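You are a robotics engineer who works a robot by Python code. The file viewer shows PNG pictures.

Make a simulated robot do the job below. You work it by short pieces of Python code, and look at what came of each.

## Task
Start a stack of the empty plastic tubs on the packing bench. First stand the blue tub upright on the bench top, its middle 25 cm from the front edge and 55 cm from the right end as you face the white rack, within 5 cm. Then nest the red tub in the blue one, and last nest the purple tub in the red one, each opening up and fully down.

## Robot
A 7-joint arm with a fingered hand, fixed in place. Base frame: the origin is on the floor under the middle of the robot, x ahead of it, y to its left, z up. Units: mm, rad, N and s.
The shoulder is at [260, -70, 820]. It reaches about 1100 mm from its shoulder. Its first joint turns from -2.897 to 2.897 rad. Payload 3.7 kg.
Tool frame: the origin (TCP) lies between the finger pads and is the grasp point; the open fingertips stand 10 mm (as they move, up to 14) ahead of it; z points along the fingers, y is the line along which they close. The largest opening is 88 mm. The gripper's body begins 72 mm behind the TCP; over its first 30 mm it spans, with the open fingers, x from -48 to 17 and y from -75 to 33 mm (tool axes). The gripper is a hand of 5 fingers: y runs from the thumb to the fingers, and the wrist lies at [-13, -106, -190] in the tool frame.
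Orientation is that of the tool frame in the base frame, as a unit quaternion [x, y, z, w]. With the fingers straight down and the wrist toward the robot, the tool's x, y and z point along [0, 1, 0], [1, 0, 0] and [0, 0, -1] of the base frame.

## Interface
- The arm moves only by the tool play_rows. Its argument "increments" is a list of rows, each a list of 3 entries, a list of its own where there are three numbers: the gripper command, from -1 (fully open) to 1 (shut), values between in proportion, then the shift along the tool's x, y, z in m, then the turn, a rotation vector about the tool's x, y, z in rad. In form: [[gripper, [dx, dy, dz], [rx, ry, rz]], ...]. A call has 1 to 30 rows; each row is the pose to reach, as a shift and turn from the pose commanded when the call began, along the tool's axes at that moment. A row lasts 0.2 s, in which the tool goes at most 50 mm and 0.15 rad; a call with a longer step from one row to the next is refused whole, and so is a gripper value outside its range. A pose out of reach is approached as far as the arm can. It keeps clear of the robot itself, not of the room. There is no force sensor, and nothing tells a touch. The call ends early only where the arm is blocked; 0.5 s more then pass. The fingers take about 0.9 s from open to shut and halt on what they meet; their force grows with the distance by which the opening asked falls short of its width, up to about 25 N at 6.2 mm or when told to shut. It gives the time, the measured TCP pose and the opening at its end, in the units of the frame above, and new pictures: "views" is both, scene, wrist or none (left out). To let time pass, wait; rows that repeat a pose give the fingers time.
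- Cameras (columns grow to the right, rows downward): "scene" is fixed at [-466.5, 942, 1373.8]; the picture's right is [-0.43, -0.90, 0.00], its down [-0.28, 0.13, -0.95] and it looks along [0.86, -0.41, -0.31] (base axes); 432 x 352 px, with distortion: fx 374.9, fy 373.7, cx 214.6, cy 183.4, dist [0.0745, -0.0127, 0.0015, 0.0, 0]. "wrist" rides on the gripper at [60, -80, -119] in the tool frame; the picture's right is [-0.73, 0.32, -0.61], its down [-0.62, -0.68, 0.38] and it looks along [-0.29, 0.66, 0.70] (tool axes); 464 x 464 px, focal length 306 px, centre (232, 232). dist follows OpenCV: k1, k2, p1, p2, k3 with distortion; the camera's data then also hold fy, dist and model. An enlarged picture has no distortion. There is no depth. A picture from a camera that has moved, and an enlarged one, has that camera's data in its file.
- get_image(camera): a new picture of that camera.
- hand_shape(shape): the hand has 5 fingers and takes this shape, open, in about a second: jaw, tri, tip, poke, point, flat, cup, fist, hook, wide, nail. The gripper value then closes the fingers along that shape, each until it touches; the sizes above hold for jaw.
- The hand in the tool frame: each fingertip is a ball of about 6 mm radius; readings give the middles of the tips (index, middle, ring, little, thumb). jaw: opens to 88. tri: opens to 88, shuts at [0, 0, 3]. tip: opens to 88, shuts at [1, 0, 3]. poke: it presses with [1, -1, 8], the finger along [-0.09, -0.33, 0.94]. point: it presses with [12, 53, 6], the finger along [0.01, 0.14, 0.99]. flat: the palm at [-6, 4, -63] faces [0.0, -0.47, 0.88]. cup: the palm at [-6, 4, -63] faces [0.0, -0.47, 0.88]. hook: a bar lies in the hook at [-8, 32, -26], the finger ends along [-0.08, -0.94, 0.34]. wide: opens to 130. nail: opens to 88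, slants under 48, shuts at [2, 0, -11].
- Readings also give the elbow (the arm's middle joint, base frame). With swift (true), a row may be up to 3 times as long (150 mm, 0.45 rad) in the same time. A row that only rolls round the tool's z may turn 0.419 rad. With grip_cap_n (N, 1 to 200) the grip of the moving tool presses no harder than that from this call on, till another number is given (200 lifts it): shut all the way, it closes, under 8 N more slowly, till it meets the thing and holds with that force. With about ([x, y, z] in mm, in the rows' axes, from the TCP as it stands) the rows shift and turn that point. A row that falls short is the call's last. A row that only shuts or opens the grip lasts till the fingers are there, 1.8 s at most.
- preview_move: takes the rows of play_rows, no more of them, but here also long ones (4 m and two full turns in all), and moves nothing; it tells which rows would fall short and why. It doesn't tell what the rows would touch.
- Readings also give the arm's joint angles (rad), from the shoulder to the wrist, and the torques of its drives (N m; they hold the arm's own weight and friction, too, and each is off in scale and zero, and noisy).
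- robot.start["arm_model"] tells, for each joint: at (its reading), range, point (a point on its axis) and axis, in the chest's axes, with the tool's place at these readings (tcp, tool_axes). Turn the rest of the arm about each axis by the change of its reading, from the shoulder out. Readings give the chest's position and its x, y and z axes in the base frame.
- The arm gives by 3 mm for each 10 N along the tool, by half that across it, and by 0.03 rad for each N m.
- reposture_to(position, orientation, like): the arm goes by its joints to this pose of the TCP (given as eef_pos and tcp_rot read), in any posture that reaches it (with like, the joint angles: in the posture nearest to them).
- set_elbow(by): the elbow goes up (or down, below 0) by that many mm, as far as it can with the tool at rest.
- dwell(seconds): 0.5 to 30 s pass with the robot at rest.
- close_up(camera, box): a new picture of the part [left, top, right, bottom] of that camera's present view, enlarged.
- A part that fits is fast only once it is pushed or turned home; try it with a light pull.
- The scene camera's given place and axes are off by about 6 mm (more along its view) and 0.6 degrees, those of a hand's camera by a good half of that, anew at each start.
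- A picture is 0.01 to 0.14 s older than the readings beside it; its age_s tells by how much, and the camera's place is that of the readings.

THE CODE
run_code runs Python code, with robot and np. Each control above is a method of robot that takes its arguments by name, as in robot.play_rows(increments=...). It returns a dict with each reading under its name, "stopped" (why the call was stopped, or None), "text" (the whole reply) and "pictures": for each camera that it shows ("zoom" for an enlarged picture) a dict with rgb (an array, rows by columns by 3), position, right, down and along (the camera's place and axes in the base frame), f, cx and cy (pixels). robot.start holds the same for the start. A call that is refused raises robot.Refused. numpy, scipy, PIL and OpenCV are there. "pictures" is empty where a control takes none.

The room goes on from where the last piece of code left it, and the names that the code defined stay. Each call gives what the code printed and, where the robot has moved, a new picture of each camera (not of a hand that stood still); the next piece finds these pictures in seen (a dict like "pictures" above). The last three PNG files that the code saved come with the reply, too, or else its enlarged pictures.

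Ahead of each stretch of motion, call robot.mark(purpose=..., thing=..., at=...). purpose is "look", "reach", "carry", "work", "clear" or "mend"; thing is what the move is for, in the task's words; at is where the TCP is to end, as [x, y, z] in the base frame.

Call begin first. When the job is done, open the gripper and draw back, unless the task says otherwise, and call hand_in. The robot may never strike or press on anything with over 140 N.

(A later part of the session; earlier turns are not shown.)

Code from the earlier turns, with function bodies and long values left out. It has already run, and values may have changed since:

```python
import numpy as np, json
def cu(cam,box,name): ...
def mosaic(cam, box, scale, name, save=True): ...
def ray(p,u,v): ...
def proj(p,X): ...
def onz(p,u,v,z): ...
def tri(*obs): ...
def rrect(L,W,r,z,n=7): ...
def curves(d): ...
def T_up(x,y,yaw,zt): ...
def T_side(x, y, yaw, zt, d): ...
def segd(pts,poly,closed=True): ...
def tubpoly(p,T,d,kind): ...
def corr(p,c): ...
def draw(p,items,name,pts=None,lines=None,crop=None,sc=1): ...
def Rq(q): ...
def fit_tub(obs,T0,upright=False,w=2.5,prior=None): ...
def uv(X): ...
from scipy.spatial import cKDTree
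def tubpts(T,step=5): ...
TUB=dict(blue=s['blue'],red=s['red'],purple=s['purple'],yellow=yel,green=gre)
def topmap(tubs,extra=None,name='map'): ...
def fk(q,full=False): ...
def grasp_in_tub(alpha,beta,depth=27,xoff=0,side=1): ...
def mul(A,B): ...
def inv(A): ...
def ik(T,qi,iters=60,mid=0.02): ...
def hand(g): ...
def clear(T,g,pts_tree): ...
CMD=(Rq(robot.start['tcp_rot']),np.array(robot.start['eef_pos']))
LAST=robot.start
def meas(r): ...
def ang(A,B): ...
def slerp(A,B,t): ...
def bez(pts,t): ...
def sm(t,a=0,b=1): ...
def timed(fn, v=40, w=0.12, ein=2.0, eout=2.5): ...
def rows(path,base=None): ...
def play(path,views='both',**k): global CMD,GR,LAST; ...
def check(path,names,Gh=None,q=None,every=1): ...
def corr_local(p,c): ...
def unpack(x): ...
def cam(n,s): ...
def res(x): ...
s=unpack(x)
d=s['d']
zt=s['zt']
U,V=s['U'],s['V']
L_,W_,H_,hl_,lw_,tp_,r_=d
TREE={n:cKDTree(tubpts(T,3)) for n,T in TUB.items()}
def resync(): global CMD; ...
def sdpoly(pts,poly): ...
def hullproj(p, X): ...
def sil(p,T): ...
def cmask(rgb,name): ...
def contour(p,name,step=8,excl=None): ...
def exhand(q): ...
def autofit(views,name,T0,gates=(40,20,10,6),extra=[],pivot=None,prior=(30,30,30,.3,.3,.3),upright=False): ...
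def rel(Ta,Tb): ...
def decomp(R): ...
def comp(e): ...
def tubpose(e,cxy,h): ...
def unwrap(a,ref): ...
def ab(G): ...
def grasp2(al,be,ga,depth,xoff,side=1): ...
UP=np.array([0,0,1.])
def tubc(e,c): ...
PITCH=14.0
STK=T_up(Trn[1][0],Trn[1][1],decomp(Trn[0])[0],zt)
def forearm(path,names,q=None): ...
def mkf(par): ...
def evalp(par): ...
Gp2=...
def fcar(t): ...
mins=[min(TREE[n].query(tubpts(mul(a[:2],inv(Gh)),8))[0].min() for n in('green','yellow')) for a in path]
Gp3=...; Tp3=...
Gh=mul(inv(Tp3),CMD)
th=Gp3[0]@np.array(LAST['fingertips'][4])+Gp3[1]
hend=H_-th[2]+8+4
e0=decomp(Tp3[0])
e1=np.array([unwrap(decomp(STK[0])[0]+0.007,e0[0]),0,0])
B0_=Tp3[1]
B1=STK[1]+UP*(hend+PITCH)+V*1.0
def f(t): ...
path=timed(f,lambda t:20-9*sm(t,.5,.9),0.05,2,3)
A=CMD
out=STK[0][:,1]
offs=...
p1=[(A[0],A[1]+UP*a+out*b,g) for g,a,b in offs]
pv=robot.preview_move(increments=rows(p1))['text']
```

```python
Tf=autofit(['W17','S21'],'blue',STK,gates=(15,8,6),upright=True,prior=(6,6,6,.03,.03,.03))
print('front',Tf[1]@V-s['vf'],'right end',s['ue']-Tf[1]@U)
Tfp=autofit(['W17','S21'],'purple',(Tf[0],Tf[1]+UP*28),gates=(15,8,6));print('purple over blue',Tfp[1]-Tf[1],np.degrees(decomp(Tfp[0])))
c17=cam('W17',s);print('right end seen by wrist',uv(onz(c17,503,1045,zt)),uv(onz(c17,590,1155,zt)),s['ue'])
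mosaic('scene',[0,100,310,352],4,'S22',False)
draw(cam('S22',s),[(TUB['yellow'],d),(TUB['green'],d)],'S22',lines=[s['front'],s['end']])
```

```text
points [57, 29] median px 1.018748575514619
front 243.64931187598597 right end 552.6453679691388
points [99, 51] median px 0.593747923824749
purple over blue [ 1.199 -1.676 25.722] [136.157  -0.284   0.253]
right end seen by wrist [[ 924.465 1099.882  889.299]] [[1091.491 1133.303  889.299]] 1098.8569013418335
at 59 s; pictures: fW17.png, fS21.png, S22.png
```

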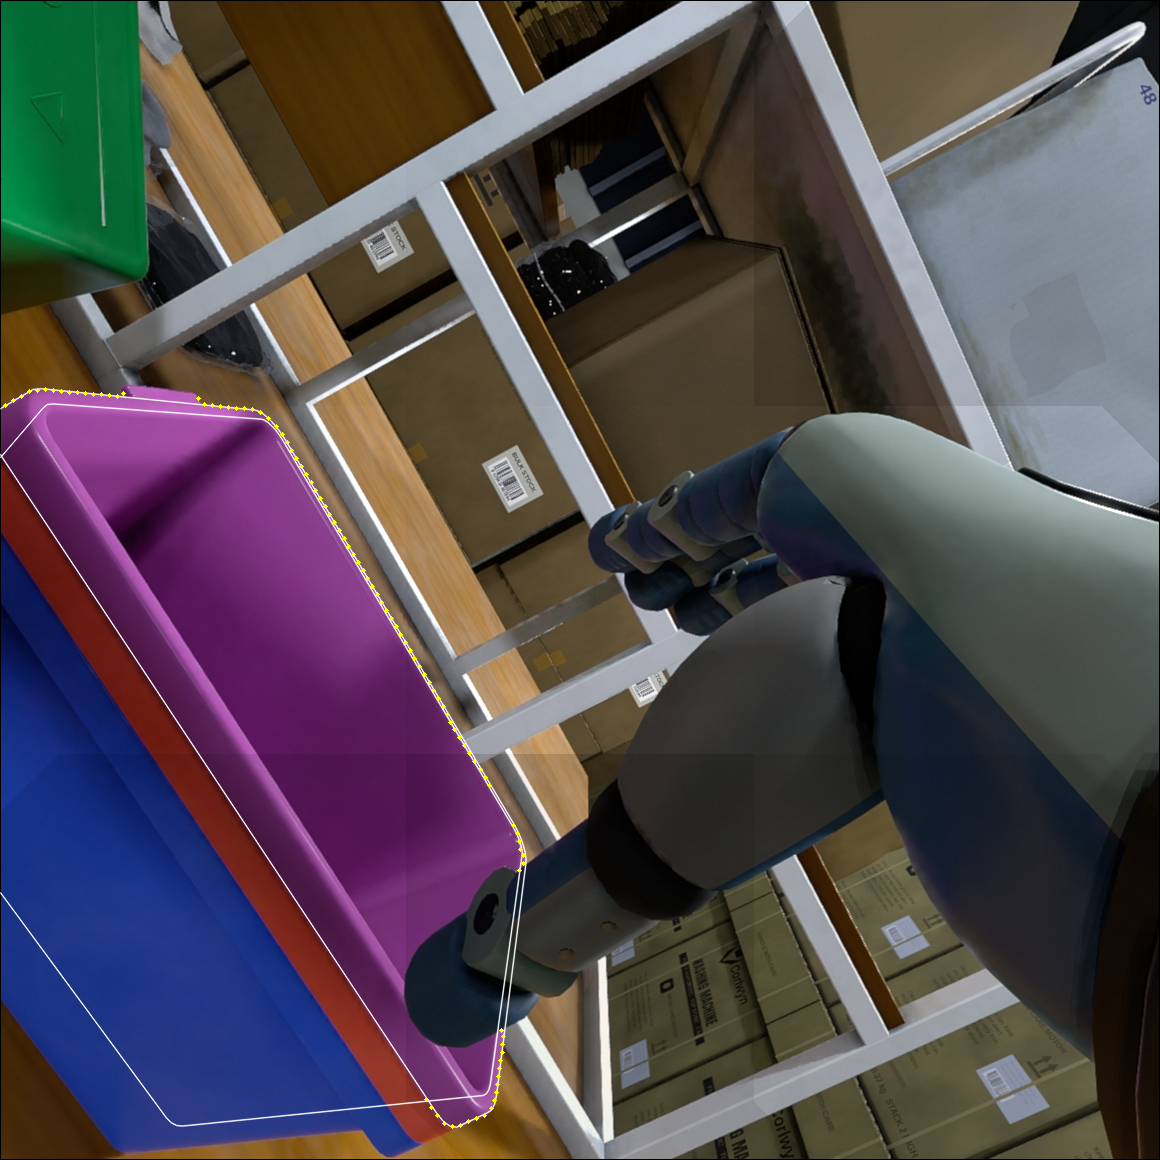

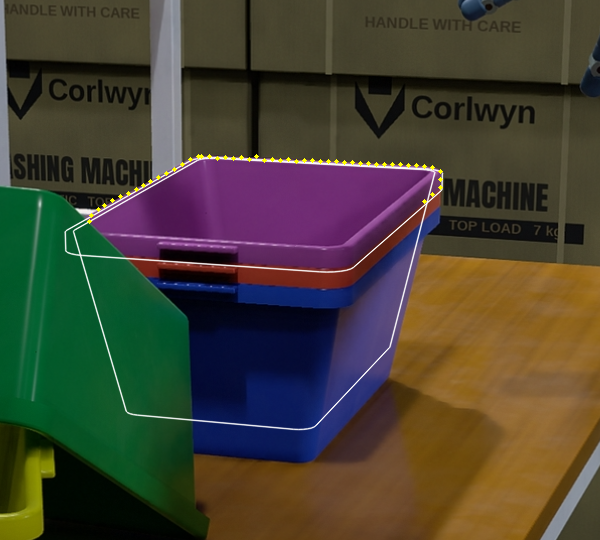

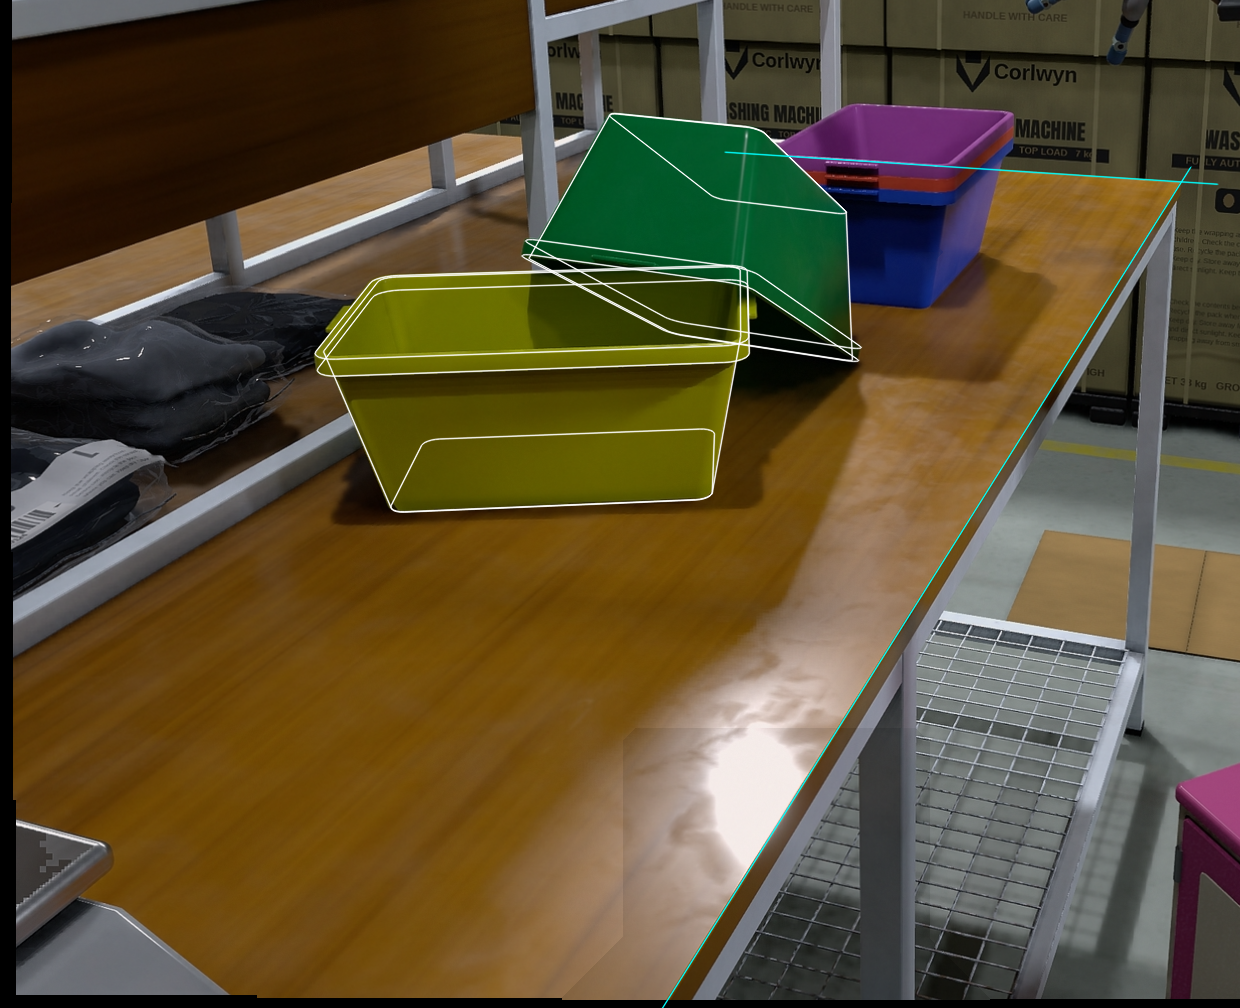

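Request:
hand_in()

```text
Handed in.
```

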